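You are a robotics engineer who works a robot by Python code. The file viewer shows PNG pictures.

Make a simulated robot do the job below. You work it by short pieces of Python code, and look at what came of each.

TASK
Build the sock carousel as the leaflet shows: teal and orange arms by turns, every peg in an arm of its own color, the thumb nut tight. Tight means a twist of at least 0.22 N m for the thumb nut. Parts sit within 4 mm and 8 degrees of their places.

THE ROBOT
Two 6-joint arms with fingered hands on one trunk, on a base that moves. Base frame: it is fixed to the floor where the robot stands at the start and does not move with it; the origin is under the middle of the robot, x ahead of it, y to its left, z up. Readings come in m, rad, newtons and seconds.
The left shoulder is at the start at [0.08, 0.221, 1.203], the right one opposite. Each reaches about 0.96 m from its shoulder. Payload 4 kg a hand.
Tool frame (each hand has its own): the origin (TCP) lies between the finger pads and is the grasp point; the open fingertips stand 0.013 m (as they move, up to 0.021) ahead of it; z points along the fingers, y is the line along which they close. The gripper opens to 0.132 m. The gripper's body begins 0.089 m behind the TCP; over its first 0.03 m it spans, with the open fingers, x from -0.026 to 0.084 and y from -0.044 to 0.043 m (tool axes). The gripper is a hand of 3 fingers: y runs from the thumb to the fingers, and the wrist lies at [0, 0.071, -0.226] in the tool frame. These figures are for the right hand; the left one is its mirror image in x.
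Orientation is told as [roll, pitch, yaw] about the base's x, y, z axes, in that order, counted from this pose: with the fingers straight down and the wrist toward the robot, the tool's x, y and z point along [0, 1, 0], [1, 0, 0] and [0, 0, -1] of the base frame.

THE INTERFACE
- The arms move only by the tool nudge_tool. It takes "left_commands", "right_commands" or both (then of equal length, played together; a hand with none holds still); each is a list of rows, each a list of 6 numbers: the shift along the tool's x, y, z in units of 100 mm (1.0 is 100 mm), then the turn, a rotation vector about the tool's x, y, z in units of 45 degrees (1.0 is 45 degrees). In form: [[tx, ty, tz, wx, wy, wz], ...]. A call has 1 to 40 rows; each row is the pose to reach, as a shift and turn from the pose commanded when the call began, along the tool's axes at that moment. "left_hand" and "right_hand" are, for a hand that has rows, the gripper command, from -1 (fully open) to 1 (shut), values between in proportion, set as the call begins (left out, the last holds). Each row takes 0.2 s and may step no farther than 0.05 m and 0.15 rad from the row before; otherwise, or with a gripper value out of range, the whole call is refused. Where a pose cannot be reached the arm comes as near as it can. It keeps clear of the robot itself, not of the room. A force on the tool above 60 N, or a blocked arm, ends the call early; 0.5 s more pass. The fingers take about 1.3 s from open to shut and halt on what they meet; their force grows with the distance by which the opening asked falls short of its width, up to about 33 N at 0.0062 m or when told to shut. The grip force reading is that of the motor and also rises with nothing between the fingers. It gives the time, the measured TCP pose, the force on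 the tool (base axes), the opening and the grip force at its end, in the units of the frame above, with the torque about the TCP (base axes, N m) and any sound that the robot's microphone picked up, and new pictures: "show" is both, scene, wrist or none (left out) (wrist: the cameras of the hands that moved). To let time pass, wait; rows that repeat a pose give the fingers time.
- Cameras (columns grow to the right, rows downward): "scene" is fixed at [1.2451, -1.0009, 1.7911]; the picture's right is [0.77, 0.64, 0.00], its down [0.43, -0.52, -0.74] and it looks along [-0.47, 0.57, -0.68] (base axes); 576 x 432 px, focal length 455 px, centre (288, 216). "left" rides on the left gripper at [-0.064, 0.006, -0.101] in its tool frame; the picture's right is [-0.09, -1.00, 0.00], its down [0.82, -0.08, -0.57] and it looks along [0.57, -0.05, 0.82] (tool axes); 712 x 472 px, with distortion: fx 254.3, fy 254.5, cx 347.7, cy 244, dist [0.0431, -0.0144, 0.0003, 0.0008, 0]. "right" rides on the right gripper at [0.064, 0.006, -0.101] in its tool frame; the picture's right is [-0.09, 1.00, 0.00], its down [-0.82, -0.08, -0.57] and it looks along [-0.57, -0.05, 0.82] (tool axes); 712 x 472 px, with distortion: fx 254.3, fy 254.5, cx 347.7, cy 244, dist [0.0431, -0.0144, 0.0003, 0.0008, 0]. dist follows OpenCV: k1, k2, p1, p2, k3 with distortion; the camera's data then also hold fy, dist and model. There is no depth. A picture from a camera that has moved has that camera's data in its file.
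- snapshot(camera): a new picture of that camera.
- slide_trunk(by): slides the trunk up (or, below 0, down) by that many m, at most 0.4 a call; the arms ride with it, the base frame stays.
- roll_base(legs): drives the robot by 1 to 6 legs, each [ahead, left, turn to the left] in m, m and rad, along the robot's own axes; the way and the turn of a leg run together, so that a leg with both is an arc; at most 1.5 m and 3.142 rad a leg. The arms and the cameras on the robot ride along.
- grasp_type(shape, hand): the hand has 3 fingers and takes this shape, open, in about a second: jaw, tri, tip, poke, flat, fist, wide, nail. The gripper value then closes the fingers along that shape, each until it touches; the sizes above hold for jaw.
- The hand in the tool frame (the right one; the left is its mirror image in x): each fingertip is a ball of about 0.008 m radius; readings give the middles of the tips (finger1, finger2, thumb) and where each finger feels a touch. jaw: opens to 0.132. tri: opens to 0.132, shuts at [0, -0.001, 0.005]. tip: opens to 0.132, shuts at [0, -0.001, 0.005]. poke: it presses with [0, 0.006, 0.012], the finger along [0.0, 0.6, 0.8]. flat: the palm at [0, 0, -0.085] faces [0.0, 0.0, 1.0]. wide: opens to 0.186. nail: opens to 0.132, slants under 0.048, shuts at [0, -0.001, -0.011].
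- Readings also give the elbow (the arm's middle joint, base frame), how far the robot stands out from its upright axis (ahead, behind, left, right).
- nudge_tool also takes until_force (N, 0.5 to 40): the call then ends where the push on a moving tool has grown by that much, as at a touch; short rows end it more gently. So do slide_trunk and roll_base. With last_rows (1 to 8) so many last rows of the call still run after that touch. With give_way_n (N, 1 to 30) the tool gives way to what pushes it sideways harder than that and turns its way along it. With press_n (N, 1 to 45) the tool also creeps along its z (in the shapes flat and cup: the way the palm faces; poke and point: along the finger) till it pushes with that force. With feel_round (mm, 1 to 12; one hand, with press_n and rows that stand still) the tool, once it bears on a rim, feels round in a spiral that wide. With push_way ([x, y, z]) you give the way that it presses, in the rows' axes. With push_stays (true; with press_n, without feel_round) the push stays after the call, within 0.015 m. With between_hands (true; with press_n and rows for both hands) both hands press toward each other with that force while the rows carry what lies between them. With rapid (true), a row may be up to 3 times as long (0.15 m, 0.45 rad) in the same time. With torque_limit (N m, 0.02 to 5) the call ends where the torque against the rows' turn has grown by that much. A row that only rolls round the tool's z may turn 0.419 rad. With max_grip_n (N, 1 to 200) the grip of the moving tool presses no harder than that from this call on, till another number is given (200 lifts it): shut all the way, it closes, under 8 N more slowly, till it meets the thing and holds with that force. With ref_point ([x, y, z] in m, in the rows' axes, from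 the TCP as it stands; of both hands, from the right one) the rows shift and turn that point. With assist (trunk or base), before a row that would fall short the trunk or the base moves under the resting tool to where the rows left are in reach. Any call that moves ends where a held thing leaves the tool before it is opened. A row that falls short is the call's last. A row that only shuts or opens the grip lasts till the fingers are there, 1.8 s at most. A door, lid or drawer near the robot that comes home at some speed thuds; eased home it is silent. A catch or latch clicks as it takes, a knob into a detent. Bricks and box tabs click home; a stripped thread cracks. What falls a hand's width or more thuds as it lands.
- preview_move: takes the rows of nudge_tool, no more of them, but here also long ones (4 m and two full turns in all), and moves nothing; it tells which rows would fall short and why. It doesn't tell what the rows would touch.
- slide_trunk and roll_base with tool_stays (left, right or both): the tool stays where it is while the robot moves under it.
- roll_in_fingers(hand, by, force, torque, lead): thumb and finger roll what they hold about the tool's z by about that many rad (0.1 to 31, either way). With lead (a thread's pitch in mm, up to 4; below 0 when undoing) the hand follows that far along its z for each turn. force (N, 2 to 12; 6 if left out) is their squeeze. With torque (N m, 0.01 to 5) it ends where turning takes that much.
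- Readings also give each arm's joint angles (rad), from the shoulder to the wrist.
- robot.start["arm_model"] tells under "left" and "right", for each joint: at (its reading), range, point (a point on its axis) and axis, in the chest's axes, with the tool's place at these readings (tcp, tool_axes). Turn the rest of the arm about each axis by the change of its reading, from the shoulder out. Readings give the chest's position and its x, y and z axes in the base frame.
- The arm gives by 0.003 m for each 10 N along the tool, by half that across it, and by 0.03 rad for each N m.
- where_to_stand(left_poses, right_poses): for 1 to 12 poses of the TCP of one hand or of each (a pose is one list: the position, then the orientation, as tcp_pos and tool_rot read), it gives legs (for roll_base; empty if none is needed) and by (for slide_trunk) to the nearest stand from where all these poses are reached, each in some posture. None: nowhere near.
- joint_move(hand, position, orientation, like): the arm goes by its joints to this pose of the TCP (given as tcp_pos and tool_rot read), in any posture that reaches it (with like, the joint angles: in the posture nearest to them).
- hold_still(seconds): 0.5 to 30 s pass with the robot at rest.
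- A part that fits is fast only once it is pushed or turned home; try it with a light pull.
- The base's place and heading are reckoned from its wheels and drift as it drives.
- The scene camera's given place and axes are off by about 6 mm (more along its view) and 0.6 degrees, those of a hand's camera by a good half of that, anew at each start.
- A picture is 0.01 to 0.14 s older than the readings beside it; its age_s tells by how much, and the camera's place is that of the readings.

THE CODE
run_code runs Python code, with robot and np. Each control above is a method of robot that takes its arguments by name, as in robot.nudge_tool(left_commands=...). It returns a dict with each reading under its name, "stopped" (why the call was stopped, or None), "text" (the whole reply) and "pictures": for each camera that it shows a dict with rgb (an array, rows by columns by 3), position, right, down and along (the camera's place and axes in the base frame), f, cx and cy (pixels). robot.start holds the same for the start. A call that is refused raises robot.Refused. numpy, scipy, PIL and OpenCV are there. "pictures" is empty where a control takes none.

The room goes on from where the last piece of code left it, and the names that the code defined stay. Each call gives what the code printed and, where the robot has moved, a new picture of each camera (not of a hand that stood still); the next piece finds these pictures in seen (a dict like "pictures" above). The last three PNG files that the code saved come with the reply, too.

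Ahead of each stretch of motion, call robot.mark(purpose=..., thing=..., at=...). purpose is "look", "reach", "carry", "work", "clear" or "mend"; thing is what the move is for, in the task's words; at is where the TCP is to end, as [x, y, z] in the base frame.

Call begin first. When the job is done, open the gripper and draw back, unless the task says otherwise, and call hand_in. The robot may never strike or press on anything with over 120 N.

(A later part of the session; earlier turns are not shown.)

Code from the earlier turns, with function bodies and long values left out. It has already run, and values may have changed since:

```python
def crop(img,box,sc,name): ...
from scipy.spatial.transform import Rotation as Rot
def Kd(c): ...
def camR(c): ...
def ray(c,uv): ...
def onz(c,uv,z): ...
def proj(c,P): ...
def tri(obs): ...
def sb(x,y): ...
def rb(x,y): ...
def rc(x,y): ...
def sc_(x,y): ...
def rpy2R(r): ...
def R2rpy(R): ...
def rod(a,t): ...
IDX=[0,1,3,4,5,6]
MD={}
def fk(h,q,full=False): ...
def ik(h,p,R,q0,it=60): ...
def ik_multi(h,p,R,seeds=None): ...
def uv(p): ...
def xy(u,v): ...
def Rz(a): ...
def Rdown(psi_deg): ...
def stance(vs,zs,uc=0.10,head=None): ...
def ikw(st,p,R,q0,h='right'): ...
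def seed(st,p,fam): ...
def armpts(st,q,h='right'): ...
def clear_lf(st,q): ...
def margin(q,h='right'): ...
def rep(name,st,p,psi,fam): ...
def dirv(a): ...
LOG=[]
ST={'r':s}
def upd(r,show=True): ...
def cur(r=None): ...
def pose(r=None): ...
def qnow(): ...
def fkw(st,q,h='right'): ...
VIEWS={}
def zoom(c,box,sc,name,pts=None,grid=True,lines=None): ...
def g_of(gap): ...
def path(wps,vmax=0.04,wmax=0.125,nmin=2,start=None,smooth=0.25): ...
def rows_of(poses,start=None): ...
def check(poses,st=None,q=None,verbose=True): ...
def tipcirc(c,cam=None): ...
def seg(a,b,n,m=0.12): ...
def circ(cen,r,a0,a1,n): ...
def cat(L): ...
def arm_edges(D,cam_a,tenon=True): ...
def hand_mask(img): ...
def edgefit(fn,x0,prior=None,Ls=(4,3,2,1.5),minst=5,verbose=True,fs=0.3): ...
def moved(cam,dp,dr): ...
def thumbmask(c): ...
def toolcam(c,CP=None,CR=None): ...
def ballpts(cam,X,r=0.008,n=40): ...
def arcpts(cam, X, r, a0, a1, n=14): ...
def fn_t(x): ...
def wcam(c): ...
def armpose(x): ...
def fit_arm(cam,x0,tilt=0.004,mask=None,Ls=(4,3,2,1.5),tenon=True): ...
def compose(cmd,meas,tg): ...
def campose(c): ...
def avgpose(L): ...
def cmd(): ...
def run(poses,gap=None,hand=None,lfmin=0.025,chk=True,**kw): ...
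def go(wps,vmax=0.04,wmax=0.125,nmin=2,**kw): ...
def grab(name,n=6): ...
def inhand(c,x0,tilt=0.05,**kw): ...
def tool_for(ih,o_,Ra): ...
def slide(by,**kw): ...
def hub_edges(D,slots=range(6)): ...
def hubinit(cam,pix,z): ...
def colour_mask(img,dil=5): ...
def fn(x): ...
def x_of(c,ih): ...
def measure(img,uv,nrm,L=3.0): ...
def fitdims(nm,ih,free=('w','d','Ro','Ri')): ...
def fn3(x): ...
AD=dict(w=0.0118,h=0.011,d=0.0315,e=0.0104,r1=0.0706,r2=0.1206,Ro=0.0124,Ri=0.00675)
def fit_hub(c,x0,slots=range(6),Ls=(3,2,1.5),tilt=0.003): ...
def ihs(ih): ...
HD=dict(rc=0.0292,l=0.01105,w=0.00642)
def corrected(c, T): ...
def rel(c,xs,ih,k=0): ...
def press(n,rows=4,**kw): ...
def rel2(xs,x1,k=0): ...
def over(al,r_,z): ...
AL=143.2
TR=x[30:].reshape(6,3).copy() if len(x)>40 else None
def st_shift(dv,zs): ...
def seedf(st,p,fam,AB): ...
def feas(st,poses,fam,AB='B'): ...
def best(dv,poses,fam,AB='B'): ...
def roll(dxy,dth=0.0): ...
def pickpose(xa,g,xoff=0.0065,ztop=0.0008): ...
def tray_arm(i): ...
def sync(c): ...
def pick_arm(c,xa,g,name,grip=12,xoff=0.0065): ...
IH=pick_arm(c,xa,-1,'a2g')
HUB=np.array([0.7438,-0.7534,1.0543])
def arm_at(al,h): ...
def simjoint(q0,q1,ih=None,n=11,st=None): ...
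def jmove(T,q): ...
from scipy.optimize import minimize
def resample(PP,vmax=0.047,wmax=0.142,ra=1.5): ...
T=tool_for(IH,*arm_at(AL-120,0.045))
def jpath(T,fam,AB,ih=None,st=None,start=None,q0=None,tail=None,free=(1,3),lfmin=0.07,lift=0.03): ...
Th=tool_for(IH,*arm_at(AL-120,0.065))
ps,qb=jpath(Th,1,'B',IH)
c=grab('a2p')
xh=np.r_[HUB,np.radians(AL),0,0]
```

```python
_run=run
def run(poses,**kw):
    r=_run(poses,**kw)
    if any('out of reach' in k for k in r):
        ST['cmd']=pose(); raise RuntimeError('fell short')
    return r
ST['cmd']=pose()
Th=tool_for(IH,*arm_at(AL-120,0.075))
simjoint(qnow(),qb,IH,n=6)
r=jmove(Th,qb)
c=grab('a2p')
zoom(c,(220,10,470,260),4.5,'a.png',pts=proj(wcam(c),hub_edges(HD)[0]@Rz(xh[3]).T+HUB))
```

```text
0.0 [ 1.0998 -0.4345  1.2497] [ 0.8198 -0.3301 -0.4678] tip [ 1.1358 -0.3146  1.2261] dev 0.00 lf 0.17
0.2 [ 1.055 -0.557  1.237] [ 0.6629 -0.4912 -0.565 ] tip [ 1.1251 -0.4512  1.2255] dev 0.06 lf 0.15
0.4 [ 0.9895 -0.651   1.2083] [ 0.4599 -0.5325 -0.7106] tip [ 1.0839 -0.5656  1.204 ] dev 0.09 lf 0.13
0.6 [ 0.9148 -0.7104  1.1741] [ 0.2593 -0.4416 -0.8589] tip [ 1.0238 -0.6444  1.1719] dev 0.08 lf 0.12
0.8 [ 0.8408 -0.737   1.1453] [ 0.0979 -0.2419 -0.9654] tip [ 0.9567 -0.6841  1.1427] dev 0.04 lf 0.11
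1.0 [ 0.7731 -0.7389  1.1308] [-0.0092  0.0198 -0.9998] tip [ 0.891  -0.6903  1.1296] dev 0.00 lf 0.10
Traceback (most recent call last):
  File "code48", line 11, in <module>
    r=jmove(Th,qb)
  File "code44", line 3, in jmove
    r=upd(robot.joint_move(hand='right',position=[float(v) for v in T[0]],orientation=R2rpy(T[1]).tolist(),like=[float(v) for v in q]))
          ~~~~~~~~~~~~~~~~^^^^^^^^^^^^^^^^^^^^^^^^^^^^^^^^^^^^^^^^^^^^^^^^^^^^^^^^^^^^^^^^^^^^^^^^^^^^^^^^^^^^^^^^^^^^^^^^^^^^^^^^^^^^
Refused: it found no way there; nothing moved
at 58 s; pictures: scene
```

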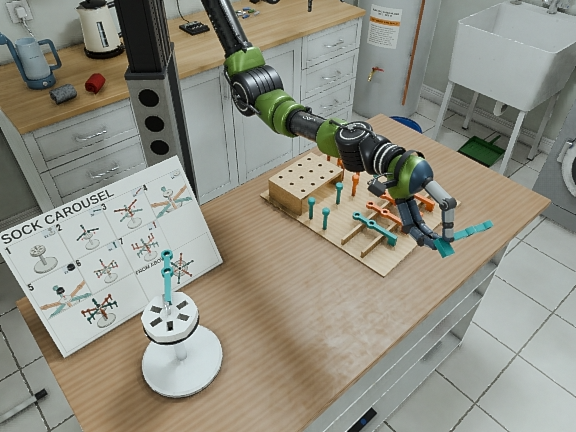

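```python
q0=qnow(); st=cur()
ts=np.linspace(0,1,121)
def ease(t,a): return np.clip((t-a)/(1-a),0,1)**1.3
qs=np.array([q0+(qb-q0)*np.array([t,t,t,t,ease(t,0.08),t,ease(t,0.08)]) for t in ts])
PP=[fkw(st,q) for q in qs]
off=cmd()[0]-PP[0][0]; offR=cmd()[1]@PP[0][1].T
PP=[(p+off*(1-t),Rot.from_rotvec(Rot.from_matrix(offR).as_rotvec()*(1-t)).as_matrix()@R) for (p,R),t in zip(PP,ts)]
Th=tool_for(IH,*arm_at(AL-120,0.065)); PP[-1]=Th
ps=resample(PP)
for p,R in ps[::2]: print(p,R[:,2])
check(ps)
print(robot.preview_move(right_commands=rows_of(ps,cmd()))['text'])
print(LOG[-1]['text'][-600:])
```

```text
[ 1.0978 -0.4473  1.2478] [ 0.8035 -0.3613 -0.4732]
[ 1.0684 -0.5323  1.2455] [ 0.6999 -0.4965 -0.5135]
[ 1.0235 -0.6138  1.2338] [ 0.5569 -0.5829 -0.5917]
[ 0.9645 -0.6829  1.2108] [ 0.3845 -0.5914 -0.7088]
[ 0.8967 -0.7298  1.179 ] [ 0.2096 -0.4891 -0.8466]
[ 0.8329 -0.7471  1.1491] [ 0.0759 -0.2822 -0.9564]
[ 0.7812 -0.7414  1.1321] [-0.0004 -0.027  -0.9996]
check n=14 err=0.0001 margin=0.25 leaflet=0.100 dq=0.27 qend=[ 1.54  0.81  1.02 -0.25 -1.19 -2.75]
every row is in reach
right fingertips at the last pose, as now bent (base frame): [[0.759, -0.735, 1.13], [0.782, -0.726, 1.129], [0.78, -0.752, 1.132]]
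071, 0.0043]]
right_joint angles: [0.984, 0.646, 0.0, 1.122, -1.307, -0.003, -2.047]
right_elbow: [0.5445, -0.2851, 1.264]
right hand out of reach, approached as far as the arm can: row 17 (row 17: the arm can't take that pose from this posture; short by 0.032 m and 0.087 rad)
right joints allow a turn about the tool's z of: [0.0, 0.0]
trunk travel left (down, up): [-0.795, 0.045]
robot x, y, heading: [0.0835, -0.121, 0.757]
stands out: [0.616, 0.29, 0.705, 0.946]
chest position: [0.0874, -0.1198, 1.5421]
chest axes: [[0.7268, 0.6868, -0.0026], [-0.6868, 0.7269, 0.0004], [0.0022, 0.0015, 1.0]]
at 58 s; pictures: scene
```

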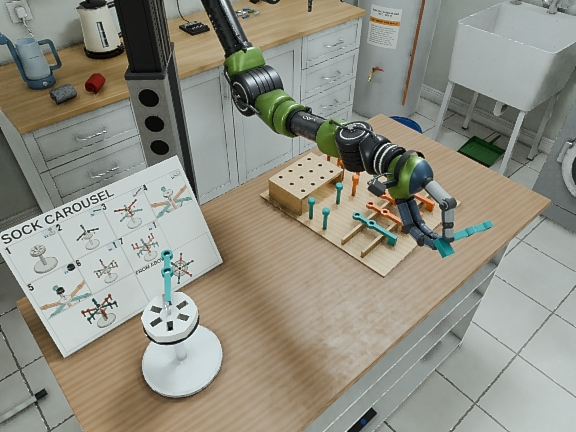

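```python
r=run(ps)
c=grab('a2p'); sync(c)
zoom(c,(220,10,470,260),4.5,'a.png',pts=proj(wcam(c),hub_edges(HD)[0]@Rz(xh[3]).T+HUB))
```

```text
check n=14 err=0.0001 margin=0.25 leaflet=0.100 dq=0.27 qend=[ 1.54  0.81  1.02 -0.25 -1.19 -2.75]
t=61.5 stop=None tcp=[0.7746, -0.7393, 1.1354] rot=[0.001, -0.028, 1.991] F=[0.1, 0.4, 0.2] M=[-0.02, 0.0, -0.01] gap=0.009 grip=11.8 base=[0.0835, -0.121, 0.757] chest=[0.0862, -0.1221, 1.541] q=[1.545, 0.819, 0.0, 1.005, -0.239, -1.194, -2.765]
    right_touch : [[0.0127, 0.0049, 0.0037], [-0.0108, 0.0043, 0.0048], [0.0006, -0.0064, 0.0037]]
    right joints allow a turn about the tool's z of : [1.047, -0.175]
   read-cmd mm [-0.4 -1.2  3.1] mrad [7. 3. 2.]
sync [-0.1 -2.   2.6]
at 61 s; pictures: scene, right, a.png
```

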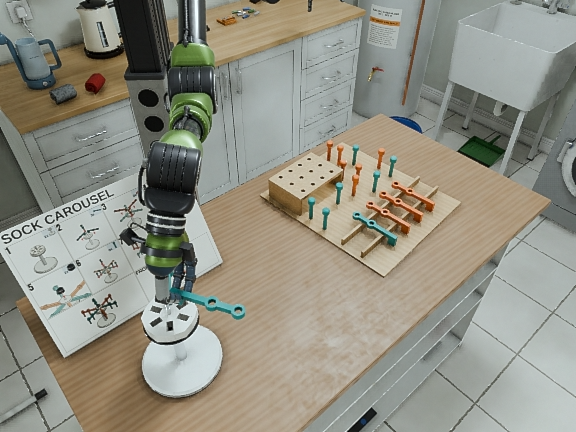

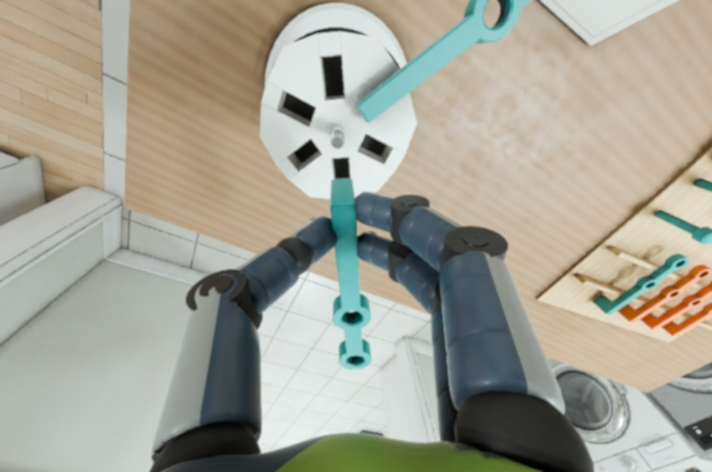

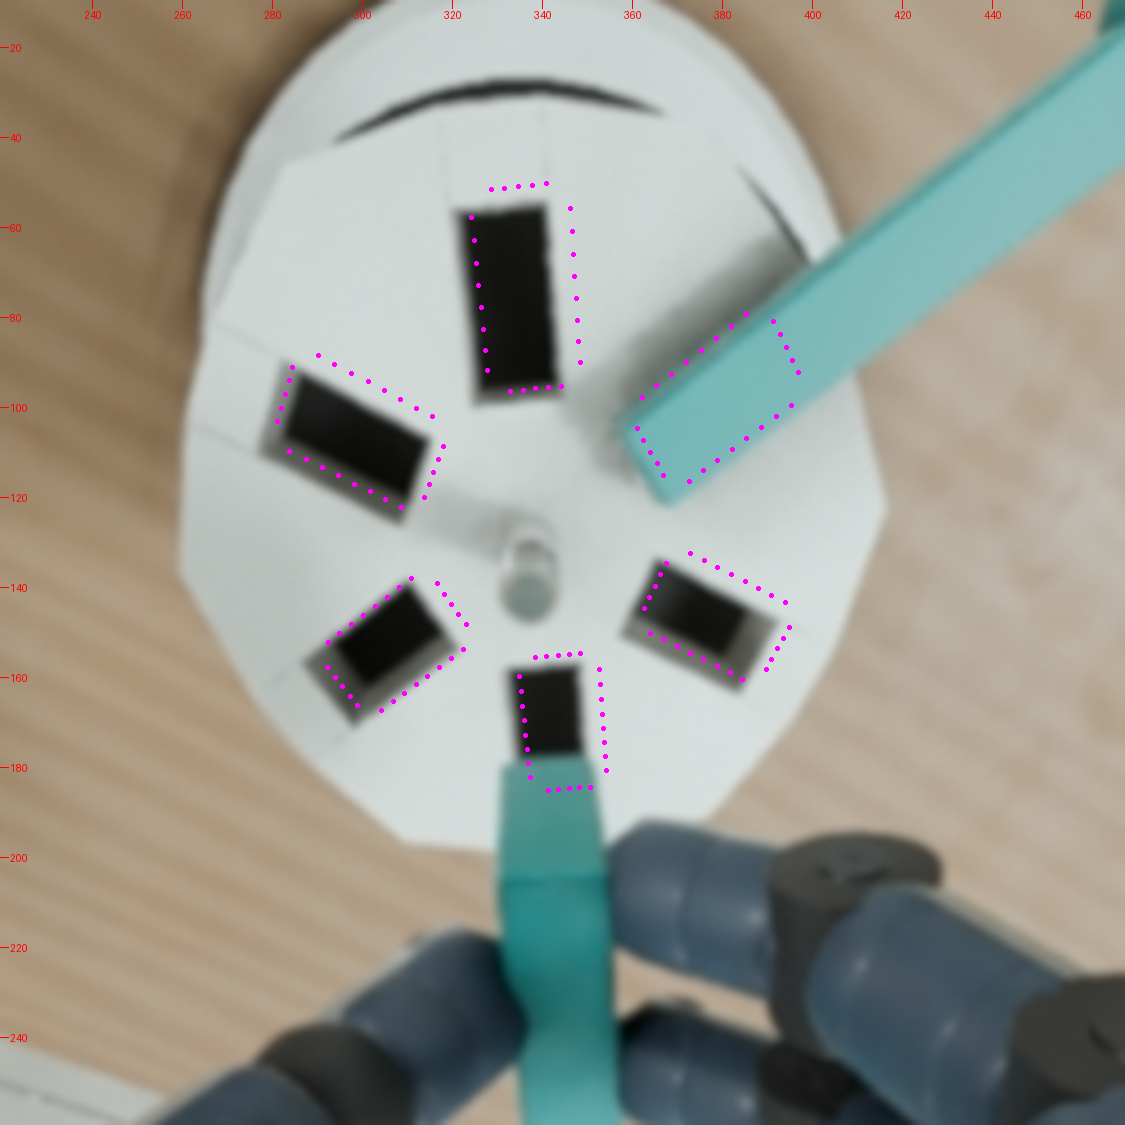

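```python
FILLED={0}
def hubfit(c,xh,Ls=(6,4,3,2,1.5)):
    global HUB,AL
    xq,ph=fit_hub(c,xh,slots=[k for k in range(6) if k not in FILLED],Ls=Ls); HUB=xq[:3].copy(); AL=np.degrees(xq[3]); print('hub',xq,round(AL,2)); return xq,ph
def state(c,xq,ih,k):
    p,R=c['tcp']; a=xq[3]+k*np.pi/3; bot=p+R@(ih[0]+ih[1]@[0,0,-AD['d']])
    print('bottom-slot mm',(Rz(a).T@(bot-xq[:3])*1e3-[HD['rc']*1e3,0,0]).round(2),'turn',Rot.from_matrix(Rz(a).T@R@ih[1]).as_rotvec().round(3))
k=4
xq,ph=hubfit(c,xh+[0.002,-0.002,-0.002,0,0,0])
IH,pts=inhand(c,x_of(c,IH),Ls=(2,1.5,1.5)); print(ihs(IH)); state(c,xq,IH,k)
r=go([corrected(c,tool_for(IH,*arm_at(AL+60*k,0.026)))],vmax=0.02)
c=grab('a2q'); xq,ph=hubfit(c,xq,Ls=(4,3,2,1.5))
IH,pts=inhand(c,x_of(c,IH),Ls=(2,1.5,1.5)); print(ihs(IH)); state(c,xq,IH,k)
zoom(c,(250,40,430,240),6,'a.png',pts=np.r_[ph,pts])
```

```text
fit n=110 med=0.09 in=0.98
hub [ 0.7463 -0.7554  1.0534  2.4976 -0.0002  0.0017] 143.1
fit n=116 med=0.18 in=0.89
o=[ 5.9 -1.7  0.9] rv=[0.033 0.018 0.032] bottom=[ 6.5 -2.7 32.7]
bottom-slot mm [-3.33  0.81 48.78] turn [-0.008  0.02  -0.015]
check n=5 err=0.0000 margin=0.25 leaflet=0.097 dq=0.04 qend=[ 1.54  0.81  0.91 -0.23 -1.09 -2.75]
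t=62.8 stop=None tcp=[0.778, -0.7408, 1.0922] rot=[-0.012, -0.036, 2.009] F=[0.2, 0.3, 0.2] M=[0.01, 0.0, -0.01] gap=0.009 grip=12.3 base=[0.0835, -0.121, 0.757] chest=[0.0862, -0.1222, 1.541] q=[1.55, 0.813, 0.0, 0.892, -0.223, -1.077, -2.754]
    right_touch : [[0.0121, 0.005, 0.0041], [-0.0109, 0.0039, 0.0057], [-0.0003, -0.0065, 0.0039]]
    right joints allow a turn about the tool's z of : [0.873, -0.175]
   read-cmd mm [ 0.2 -0.8 -0.1] mrad [0. 8. 3.]
fit n=103 med=0.13 in=0.97
hub [ 0.746  -0.7548  1.0536  2.4973 -0.0011  0.0003] 143.08
fit n=115 med=0.21 in=0.84
o=[ 5.7 -1.6  1.1] rv=[0.036 0.018 0.033] bottom=[ 6.3 -2.7 32.9]
bottom-slot mm [ 0.11 -0.59  5.6 ] turn [-0.001  0.003  0.001]
at 63 s; pictures: scene, right, a.png
```

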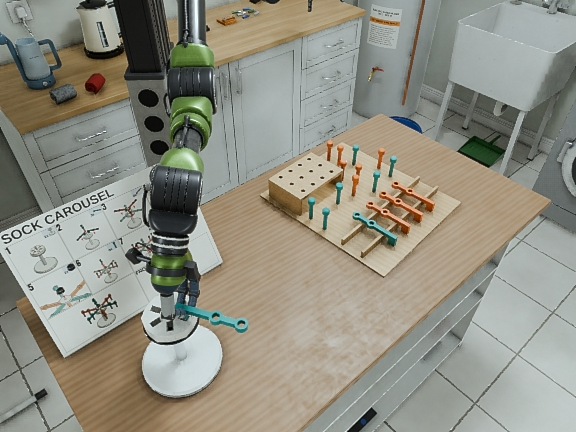

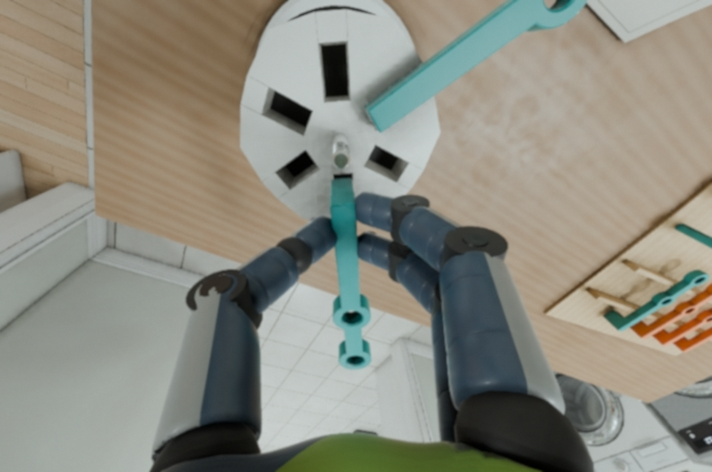

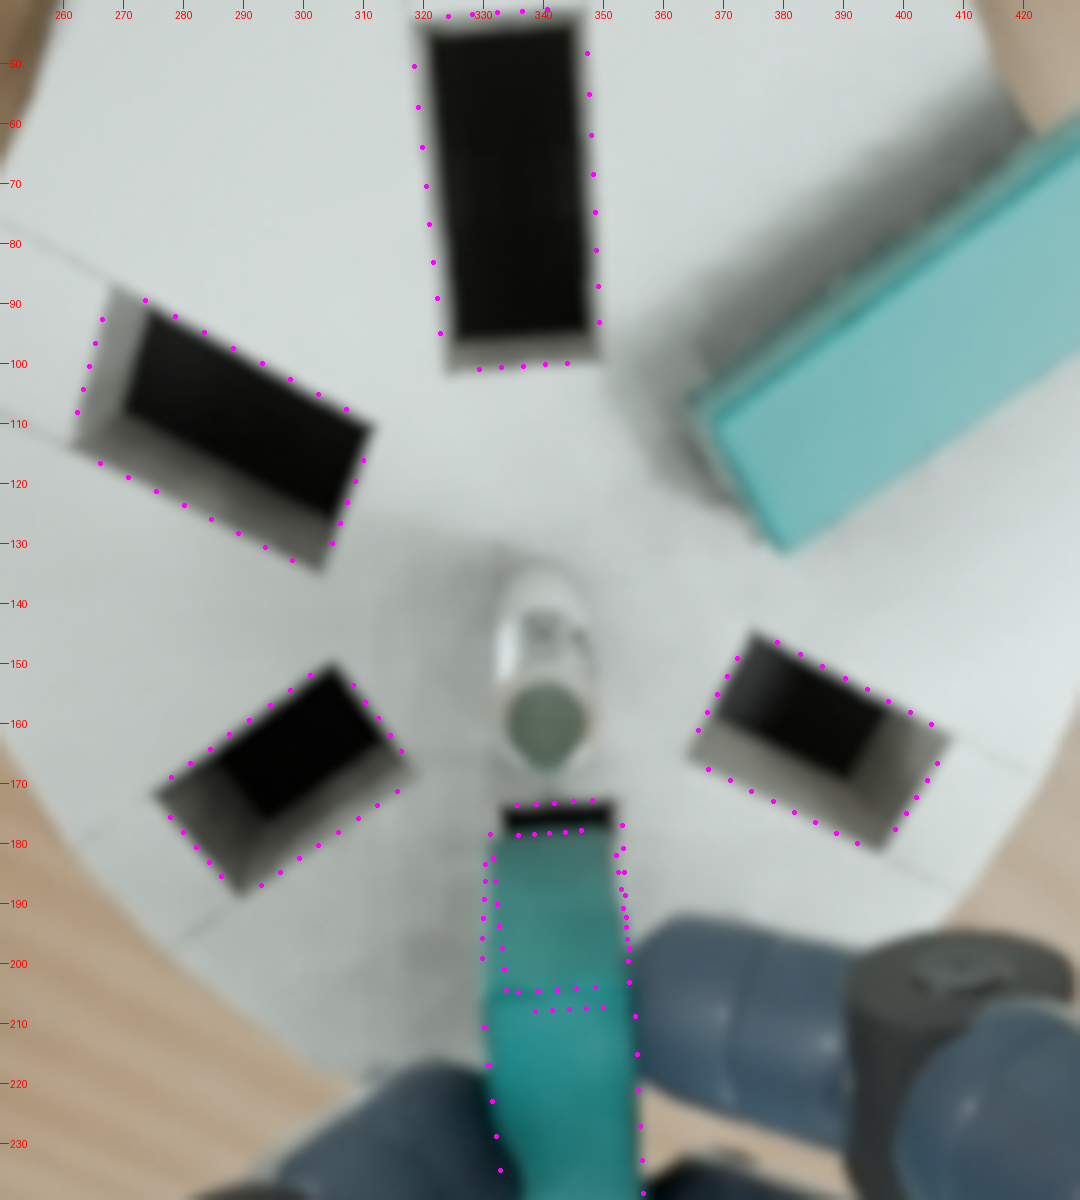

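```python
def insert_arm(c,IH,k,hend=0.003):
    al=AL+60*k
    T1=corrected(c,tool_for(IH,*arm_at(al,0.0235))); T2=corrected(c,tool_for(IH,*arm_at(al,hend)))
    r=go([T1,T2],vmax=0.004,until_force=4.0)
    left=cmd()[0][2]-T2[0][2]; print('left to go mm',round(left*1e3,1)); return left
def seat_arm(k,g,name,opengap=0.02):
    al=AL+60*k; Rp=Rdown(al-90*g); p0,R0_=cmd()
    robot.mark(purpose='work',thing=name,at=over(al,HD['rc']+0.004,0.026).tolist())
    up=over(al,HD['rc']+0.004,0.034)
    r=run([(p0,R0_)]*2+path([(p0+[0,0,0.012],R0_),(up,Rp)],vmax=0.012,start=cmd()),gap=opengap)
    r=run([cmd()]*2+path([(over(al,HD['rc']+0.004,0.019),Rp)],vmax=0.003,start=cmd()),hand=1.0,max_grip_n=20,until_force=6.0)
    print('TCP over hub mm',round((pose()[0][2]-HUB[2])*1e3,1))
left=insert_arm(c,IH,k)
assert left<0.004
seat_arm(k,-1,'teal arm')
FILLED.add(4)
def verify(name,ks,tenon=False):
    c=grab(name); xs,ph=fit_hub(c,np.r_[HUB,np.radians(AL),0,0],slots=[k for k in range(6) if k not in FILLED],Ls=(4,3,2,1.5)) if len(FILLED)<6 else (np.r_[HUB,np.radians(AL),0,0],np.zeros((0,2)))
    print(xs); P=[ph]
    for k in ks:
        a=xs[3]+k*np.pi/3
        x1,pts=fit_arm(wcam(c),np.r_[xs[:3]+HD['rc']*dirv(np.degrees(a))+[0,0,0.012],a,0,0],tilt=0.03,tenon=False,Ls=(4,3,2,1.5)); print(k,rel2(xs,x1,k)); P.append(pts)
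    zoom(c,(200,0,520,385),3,'a.png',pts=np.concatenate(P)); return c
c=verify('a2v',[4,0])
```

```text
check n=8 err=0.0000 margin=0.26 leaflet=0.095 dq=0.02 qend=[ 1.54  0.81  0.85 -0.23 -1.02 -2.73]
t=64.9 stop=None tcp=[0.7771, -0.7391, 1.0695] rot=[-0.019, -0.036, 2.009] F=[-1.2, 0.2, 0.6] M=[-0.06, -0.02, 0.02] gap=0.0083 grip=12.1 base=[0.0834, -0.121, 0.757] chest=[0.0857, -0.1219, 1.541] q=[1.55, 0.812, 0.0, 0.833, -0.225, -1.016, -2.738]
    right_touch : [[0.0115, 0.005, 0.0038], [-0.0111, 0.0044, 0.0049], [0.0015, -0.0077, 0.0041]]
    right joints allow a turn about the tool's z of : [0.698, -0.175]
   read-cmd mm [-0.3  0.4 -0.2] mrad [1. 4. 4.]
left to go mm 0.0
check n=6 err=0.0001 margin=0.27 leaflet=0.094 dq=0.04 qend=[ 1.53  0.79  0.92 -0.29 -1.07 -2.69]
t=67.7 stop=None tcp=[0.7764, -0.7421, 1.0875] rot=[0.003, 0.006, 1.972] F=[0.3, 0.2, 0.4] M=[0.03, 0.04, 0.0] gap=0.0189 grip=0.0 base=[0.0835, -0.121, 0.757] chest=[0.0861, -0.1222, 1.541] q=[1.538, 0.792, 0.0, 0.915, -0.284, -1.059, -2.698]
    right joints allow a turn about the tool's z of : [0.873, -0.175]
   read-cmd mm [-0.2 -0.3 -0.1] mrad [-7.  0. -2.]
check n=10 err=0.0000 margin=0.31 leaflet=0.092 dq=0.01 qend=[ 1.53  0.79  0.88 -0.29 -1.03 -2.68]
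t=70.6 stop=stopped in row 9 (right hand): the force on the tool changed by as much as was asked; the commanded pose now lies on the row's line, as far along as the tool got tcp=[0.7762, -0.742, 1.0805] rot=[0.003, 0.006, 1.972] F=[0.7, -0.6, 2.1] M=[0.0, 0.02, 0.01] gap=0.0 grip=19.9 base=[0.0835, -0.121, 0.757] chest=[0.0859, -0.122, 1.541] q=[1.538, 0.792, 0.0, 0.894, -0.288, -1.04, -2.691]
    right joints allow a turn about the tool's z of : [0.698, -0.175]
    stopped in row 9 (right hand) : the force on the tool changed by as much as was asked; the commanded pose now lies on the row's line, as far along as the tool got
   read-cmd mm [-0.4 -0.2  0. ] mrad [-7.  0. -2.]
TCP over hub mm 26.9
fit n=104 med=0.11 in=1.00
[ 0.7453 -0.7558  1.0538  2.4974 -0.0001  0.0008]
fit n=78 med=0.14 in=0.88
4 top-slot mm [-1.6  0.3 14.4] rot [-0.001  0.004  0.002]
fit n=46 med=0.03 in=0.89
0 top-slot mm [ 0.   0.2 14.1] rot [0.21  0.029 0.001]
at 71 s; pictures: scene, right, a.png
```

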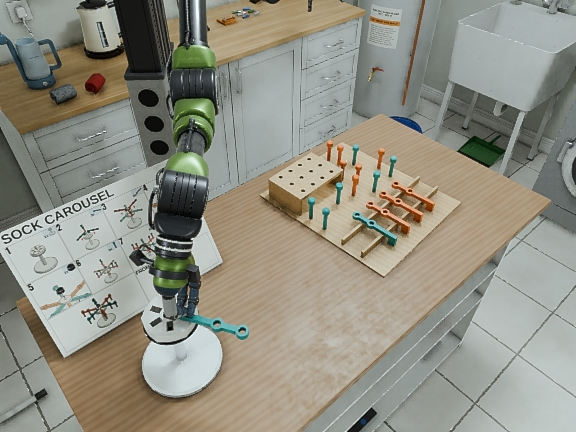

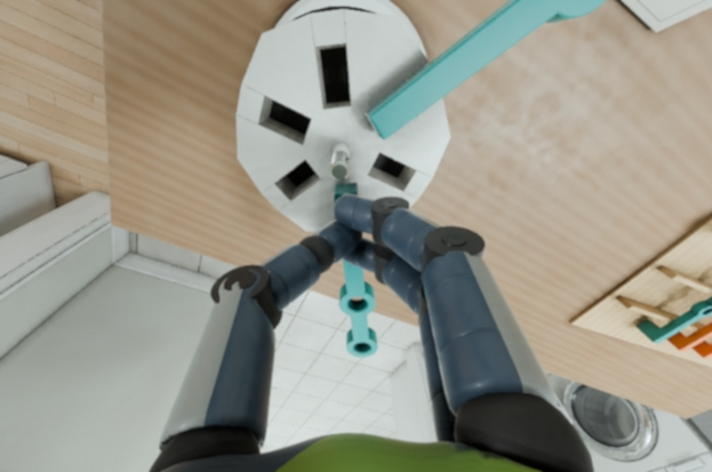

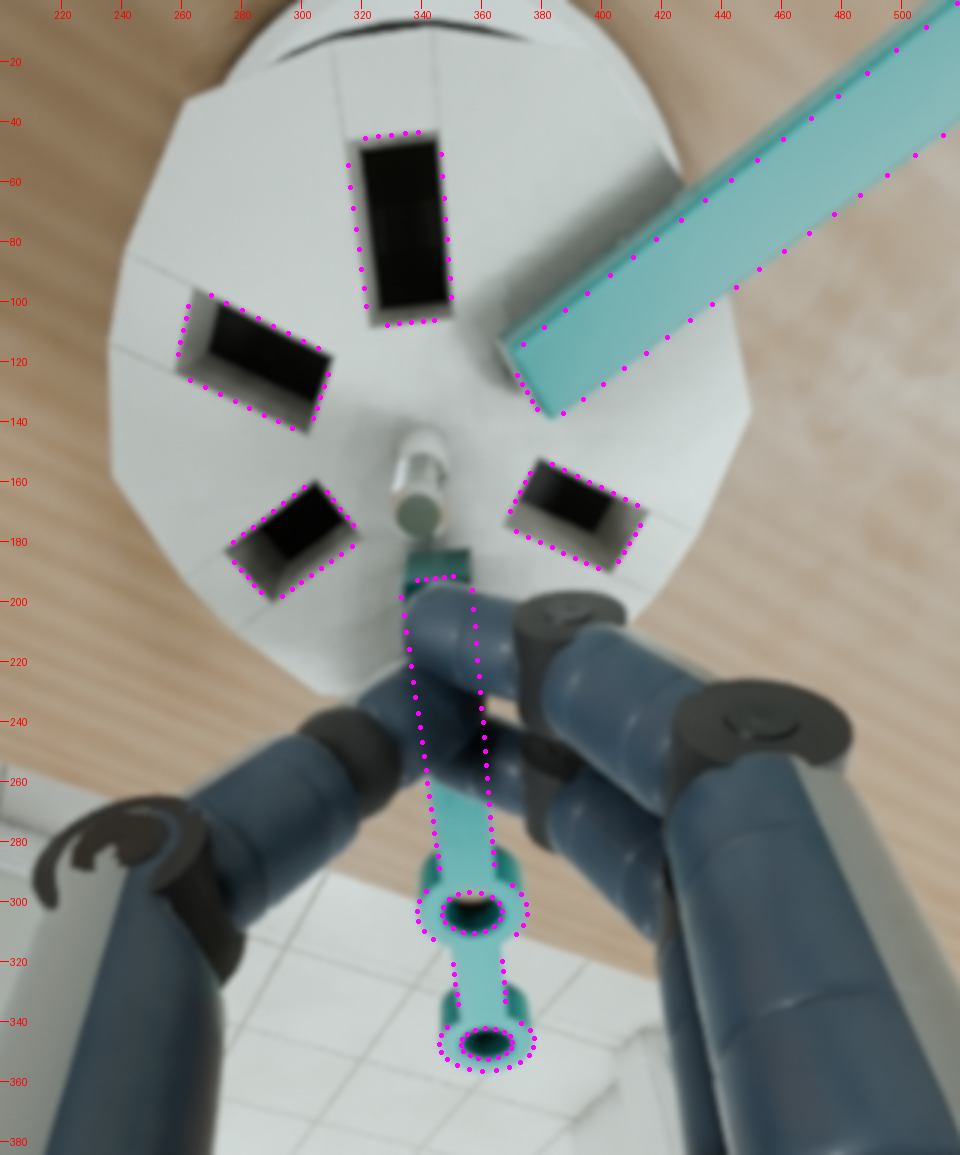

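```python
TR[:,0]+=0.003; ZA=0.9228
def to_pick(i,g,name,zs,via,tag):
    P,R=pickpose(tray_arm(i),g); dz=zs-ST['r']['chest position'][2]
    robot.mark(purpose='clear',thing=name,at=(cmd()[0]+[0,0,0.05]).tolist())
    zt=0.05-dz
    wps=[(cmd()[0]+[0.003,0.003,0.06],cmd()[1])]+via+[(P+[0,0,zt],R)]
    ps=path(wps,vmax=0.047,start=cmd())
    robot.mark(purpose='reach',thing=name,at=P.tolist())
    r=run(ps,gap=0.028)
    if abs(dz)>0.004: r=slide(dz)
    c=grab(tag); sync(c); xa,pts=fit_arm(wcam(c),tray_arm(i),tilt=0.002,Ls=(8,5,3,2,1.5),tenon=(g<0)); print(xa,xa-tray_arm(i))
    zoom(c,(260,120 if g<0 else 0,450,345 if g<0 else 260),4.5,'a.png',pts=pts)
    return c,xa
c,xa=to_pick(1,1,'teal arm',1.45,[([0.90,-0.50,1.14],Rdown(108))],'a3h')
```

```text
check n=17 err=0.0000 margin=0.20 leaflet=0.094 dq=0.13 qend=[ 0.54  0.78  0.87 -0.69 -1.8  -1.41]
t=76.2 stop=None tcp=[0.9085, -0.1647, 1.0635] rot=[0.002, 0.007, 1.519] F=[-0.2, 0.2, 0.1] M=[0.02, 0.02, 0.04] gap=0.0287 grip=0.1 base=[0.0835, -0.121, 0.757] chest=[0.0884, -0.1191, 1.5416] q=[0.548, 0.759, 0.0, 0.901, -0.695, -1.808, -1.426]
    right joints allow a turn about the tool's z of : [0.698, -1.571]
   read-cmd mm [-1.3  1.4 -1.1] mrad [-7.  2.  3.]
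t=77.9 stop=None tcp=[0.9083, -0.1664, 0.973] rot=[0.002, 0.005, 1.519] F=[0.1, -0.5, -0.4] M=[0.02, 0.04, -0.02] gap=0.0287 grip=0.1 base=[0.0835, -0.121, 0.757] chest=[0.0871, -0.1196, 1.4524] q=[0.546, 0.759, 0.0, 0.906, -0.696, -1.812, -1.429]
sync [-1.6 -0.3  0.1]
fit n=77 med=0.18 in=0.90
[ 0.9143 -0.1693  0.924   3.0839 -0.      0.0003] [-0.002  -0.0025  0.0012 -0.0026 -0.      0.0003]
at 78 s; pictures: scene, right, left, a.png
```

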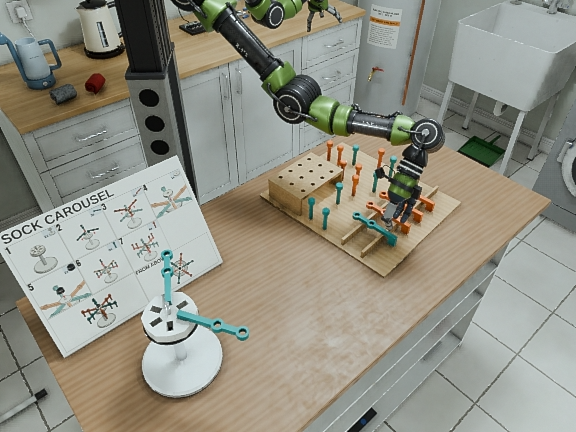

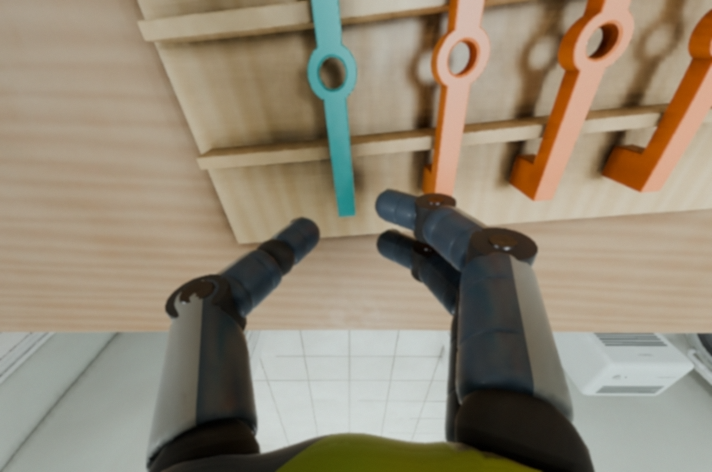

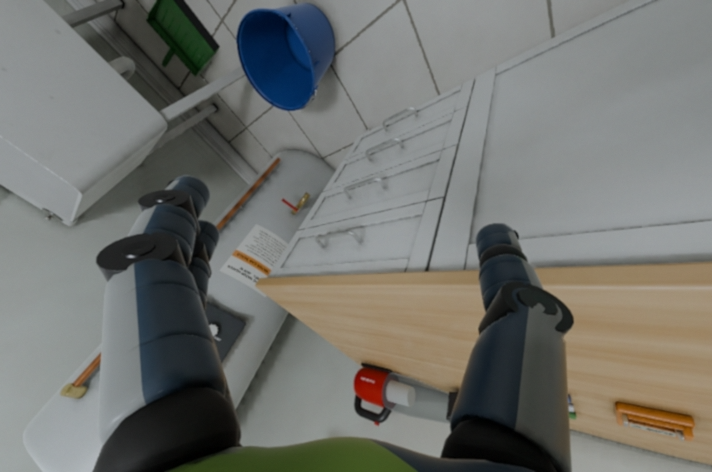

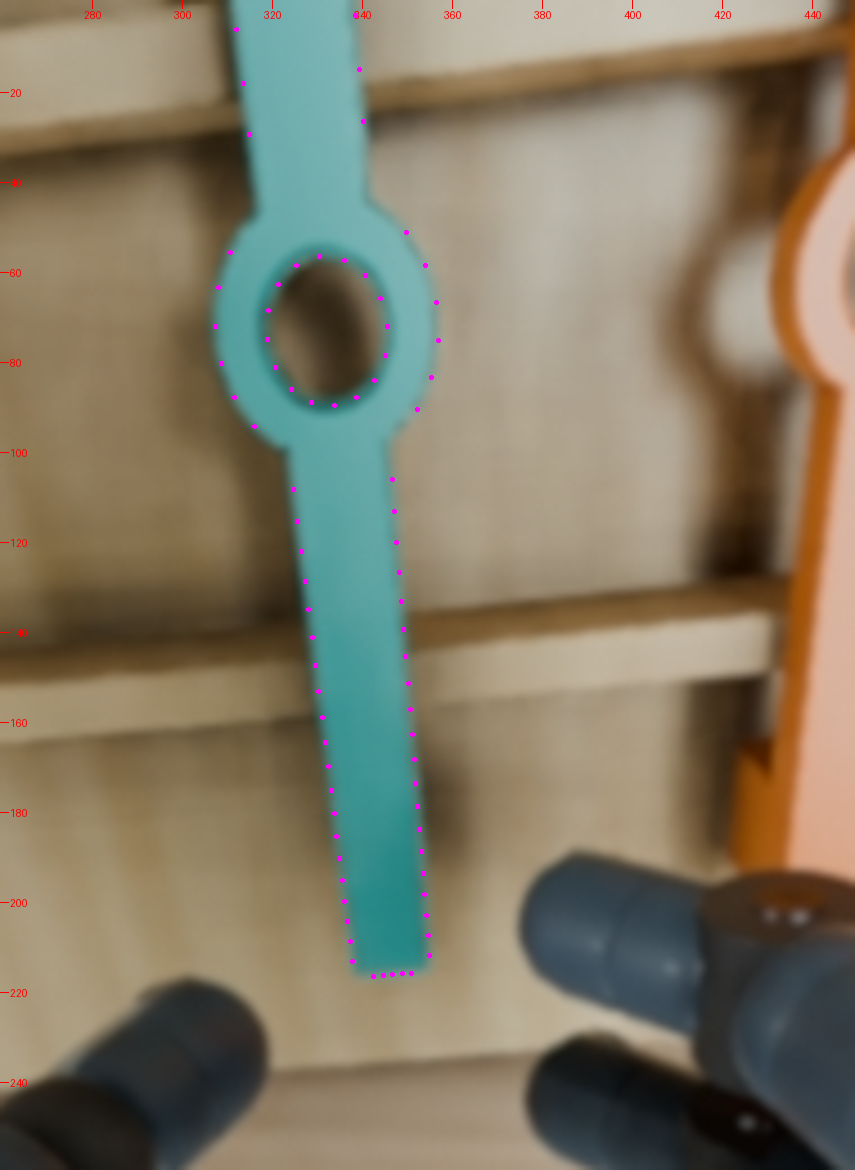

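```python
_ae=arm_edges
def arm_edges(D,cam_a,tenon=True):
    X,T=_ae(D,cam_a,tenon)
    for rr_ in (D['r1'],D['r2']):
        m=(np.abs(np.linalg.norm(X[:,:2]-[rr_,0],axis=1)-D['Ri'])<1e-6)&(X[:,2]==0)
        if np.hypot(cam_a[0]-rr_,cam_a[1])<0.02:
            X[m,2]=-D['h']; X=np.r_[X,X[m]]; T=np.r_[T,T[m]]
    return X,T
xa,pts=fit_arm(wcam(c),xa,tilt=0.002,Ls=(3,2,1.5),tenon=False); print(xa)
xa2,_=fit_arm(wcam(c),xa,tilt=0.1,Ls=(2,1.5),tenon=False); print('free tilt',xa2)
IH=pick_arm(c,xa,1,'a3g')
```

```text
fit n=86 med=0.11 in=0.86
[ 0.9141 -0.1692  0.9244  3.0842 -0.0002  0.0003]
fit n=86 med=0.13 in=0.86
free tilt [ 0.914  -0.1692  0.9244  3.0844 -0.001   0.0029]
check n=5 err=0.0001 margin=0.21 leaflet=0.253 dq=0.06 qend=[ 0.55  0.78  0.71 -0.67 -1.68 -1.32]
t=79.5 stop=None tcp=[0.9076, -0.1683, 0.9227] rot=[0.002, 0.005, 1.519] F=[-0.9, 0.6, 0.4] M=[0.0, -0.01, 0.02] gap=0.0242 grip=0.0 base=[0.0835, -0.121, 0.757] chest=[0.0872, -0.1195, 1.4523] q=[0.55, 0.775, 0.0, 0.733, -0.677, -1.688, -1.33]
    right joints allow a turn about the tool's z of : [0.349, -1.571]
   read-cmd mm [ 0.   0.3 -2.5] mrad [-5.  2.  6.]
t=81.0 stop=None tcp=[0.908, -0.168, 0.9226] rot=[0.002, 0.005, 1.519] F=[0.9, 0.2, 0.0] M=[0.01, -0.03, -0.02] gap=0.0087 grip=12.0 base=[0.0835, -0.121, 0.757] chest=[0.0873, -0.1195, 1.4523] q=[0.55, 0.777, 0.0, 0.73, -0.677, -1.688, -1.328]
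    left_mean force : [-0.15, 0.29, -0.22]
    right_mean force : [0.03, 0.08, -0.07]
    right_touch : [[0.0113, 0.0068, 0.0051], [-0.0123, 0.0074, 0.0039], [0.0002, -0.0044, 0.0039]]
    right joints allow a turn about the tool's z of : [0.349, -1.571]
   read-cmd mm [ 0.4  0.6 -2.6] mrad [-5.  2.  6.]
fit n=64 med=0.24 in=0.81
o=[-7.   0.9 -0.9] rv=[-0.077  0.013 -0.026] bottom=[-6.6  3.3 30.8]
at 81 s; pictures: scene, right, a.png
```

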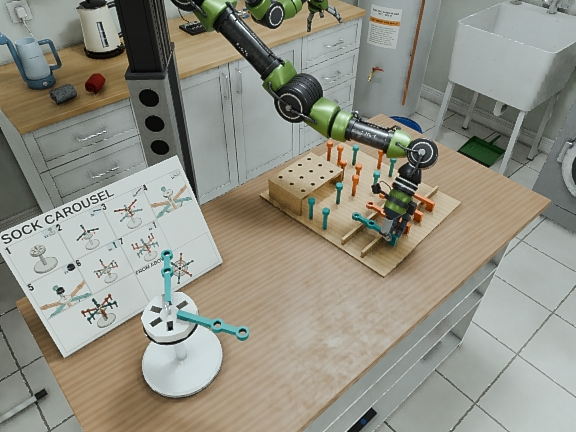

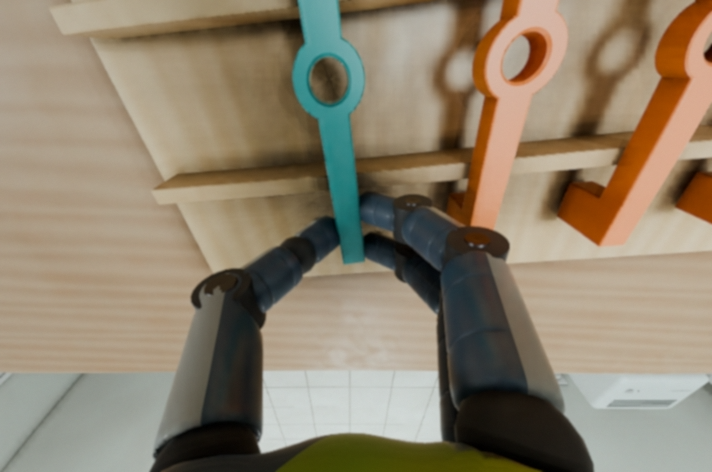

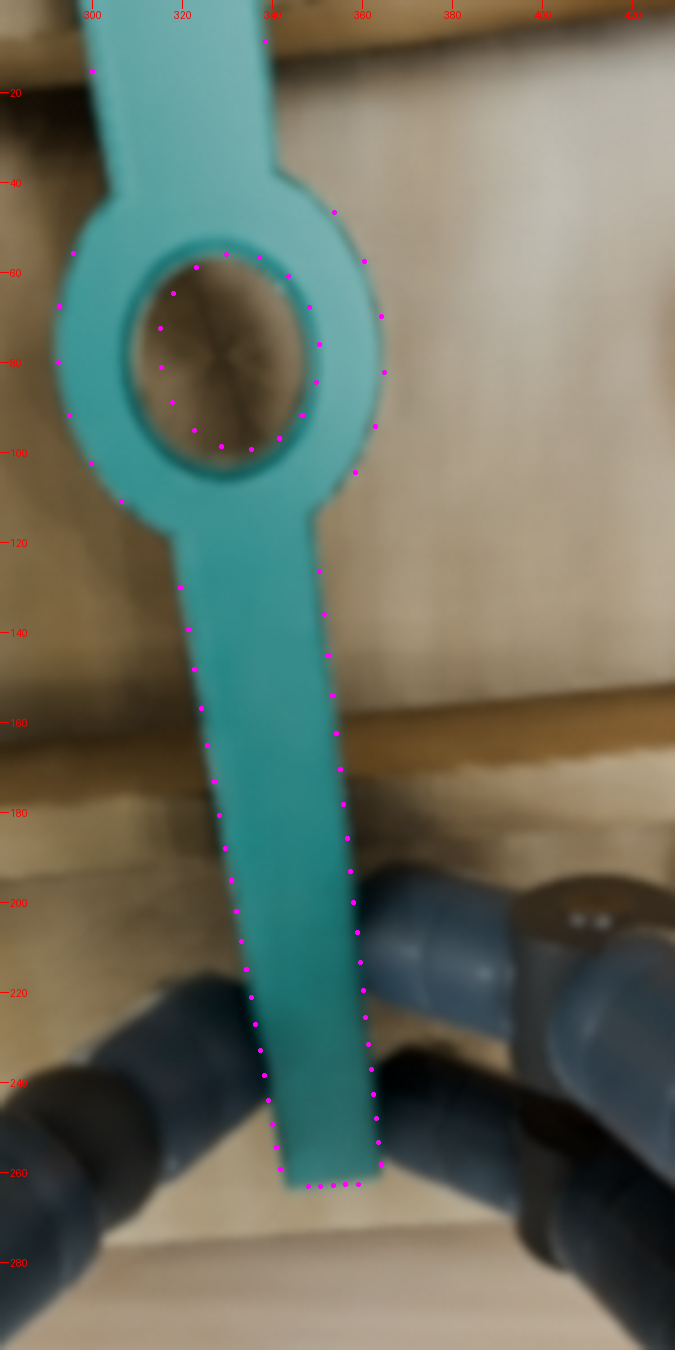

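```python
def chroma(c,col):
    f=c['rgb'].astype(float)+8
    if col=='t': a=np.clip(((f[...,1]-f[...,0])/(f[...,1]+f[...,0])+0.02)/0.22,0,1)
    else: a=np.clip(((f[...,0]-f[...,1])/(f[...,0]+f[...,1])-0.10)/0.12,0,1)
    c2=dict(c); c2['rgb']=np.repeat((255*a**(1/2.2))[...,None],3,2); return c2
c=VIEWS['a3g']
ih0=(np.array([-0.007,0.0009,-0.0009]),Rot.from_rotvec([0.04,0.01,-0.026]).as_matrix()@np.diag([1.,-1,-1]))
IH,pts=inhand(c,x_of(c,ih0),tilt=0.1,Ls=(2,1.5,1.5),tenon=False); print(ihs(IH))
IH2,pts2=inhand(chroma(c,'t'),x_of(c,ih0),tilt=0.1,Ls=(3,2,1.5),tenon=False,mask=hand_mask(c['rgb'])); print(ihs(IH2))
zoom(c,(280,20,380,130),9,'a.png',pts=pts)
k=2
robot.mark(purpose='carry',thing='teal arm',at=tool_for(IH,*arm_at(AL+60*k,0))[0].tolist())
r=slide(0.09)
c=grab('a3l')
IH,pts=inhand(c,x_of(c,IH),tilt=0.1,Ls=(2,1.5,1.5),tenon=False); print(ihs(IH))
Th=tool_for(IH,*arm_at(AL+60*k,0.07))
ps,qb=jpath(Th,-1,'B',IH,free=(1,3,5),lift=0.07); print(len(ps))
for p,R in ps[::3]: print(p,R[:,2],p+R@(IH[0]+IH[1]@[0.133,0,0]))
check(ps)
print(robot.preview_move(right_commands=rows_of(ps[:40],cmd()))['text'])
```

```text
fit n=65 med=0.12 in=0.91
o=[-6.9  0.9 -0.9] rv=[ 0.057  0.002 -0.026] bottom=[-6.8 -0.9 30.9]
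fit n=68 med=0.13 in=0.88
o=[-8.   1.1 -0.4] rv=[ 0.052  0.106 -0.028] bottom=[-4.6 -0.6 31.2]
t=82.8 stop=None tcp=[0.9084, -0.1668, 1.0122] rot=[0.002, 0.005, 1.519] F=[-0.1, -0.4, -0.5] M=[-0.01, -0.04, 0.02] gap=0.0086 grip=12.4 base=[0.0835, -0.121, 0.757] chest=[0.0874, -0.1181, 1.5406] q=[0.55, 0.777, 0.0, 0.726, -0.677, -1.684, -1.326]
    right_touch : [[0.0102, 0.007, 0.0048], [-0.0117, 0.0073, 0.005], [0.0005, -0.0054, 0.0041]]
fit n=76 med=0.12 in=0.96
o=[-7.   1.1 -0.8] rv=[ 0.077 -0.003 -0.022] bottom=[-7.2 -1.3 30.9]
jpath bump [ 0.0357  0.2409 -0.3752  0.0373 -0.0153 -0.035 ] lf 0.149 margin 0.11 qb [ 1.7102  1.0085  0.6523  0.4607 -1.2349  2.2711]
37
[ 0.9127 -0.1723  1.0194] [ 0.0218  0.0084 -0.9997] [ 0.7872 -0.1619  1.0172]
[ 0.9546 -0.2139  1.0594] [ 0.212   0.0346 -0.9767] [ 0.8428 -0.1601  1.0376]
[ 0.9878 -0.2722  1.1031] [ 0.3816 -0.0223 -0.9241] [ 0.9084 -0.1807  1.0686]
[ 1.0057 -0.3437  1.1431] [ 0.4938 -0.1468 -0.8571] [ 0.9722 -0.2285  1.1046]
[ 1.0059 -0.4229  1.1739] [ 0.5286 -0.3088 -0.7907] [ 1.0237 -0.303   1.1396]
[ 0.9887 -0.5032  1.1919] [ 0.4815 -0.4709 -0.7392] [ 1.0548 -0.3985  1.169 ]
[ 0.9571 -0.5779  1.1967] [ 0.3644 -0.5962 -0.7154] [ 1.0602 -0.5058  1.1898]
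[ 0.916  -0.6419  1.1904] [ 0.2038 -0.6552 -0.7275] [ 1.0385 -0.6147  1.201 ]
[ 0.8711 -0.6926  1.1772] [ 0.0365 -0.6315 -0.7745] [ 0.9925 -0.7152  1.2019]
[ 0.8277 -0.7303  1.1613] [-0.0986 -0.5254 -0.8451] [ 0.9281 -0.7993  1.1931]
[ 0.7899 -0.7571  1.147 ] [-0.168  -0.3538 -0.9201] [ 0.8537 -0.8617  1.1761]
[ 0.7599 -0.7773  1.1374] [-0.1504 -0.1473 -0.9776] [ 0.7784 -0.9008  1.1536]
[ 0.7426 -0.7909  1.1346] [-0.0767  0.0071 -0.997 ] [ 0.7265 -0.9158  1.1354]
check n=37 err=0.0001 margin=0.11 leaflet=0.149 dq=0.11 qend=[ 1.71  1.01  0.65  0.46 -1.23  2.27]
right hand would fall short: row 24, 25, 26, 27, 28, 29, 30, 31, 32, 33, 34, 35, 36, 37 (row 24: joint 6 at its end (1 is at the shoulder); short by 0.008 m and 2.094 rad; another posture of the arm reaches the last pose; with assist the robot looks for a place from which the rows are in reach)
right fingertips at the last pose, as now bent (base frame): [[0.728, -0.8, 1.128], [0.731, -0.776, 1.128], [0.753, -0.791, 1.128]]
at 83 s; pictures: scene, right, left, a.png
```

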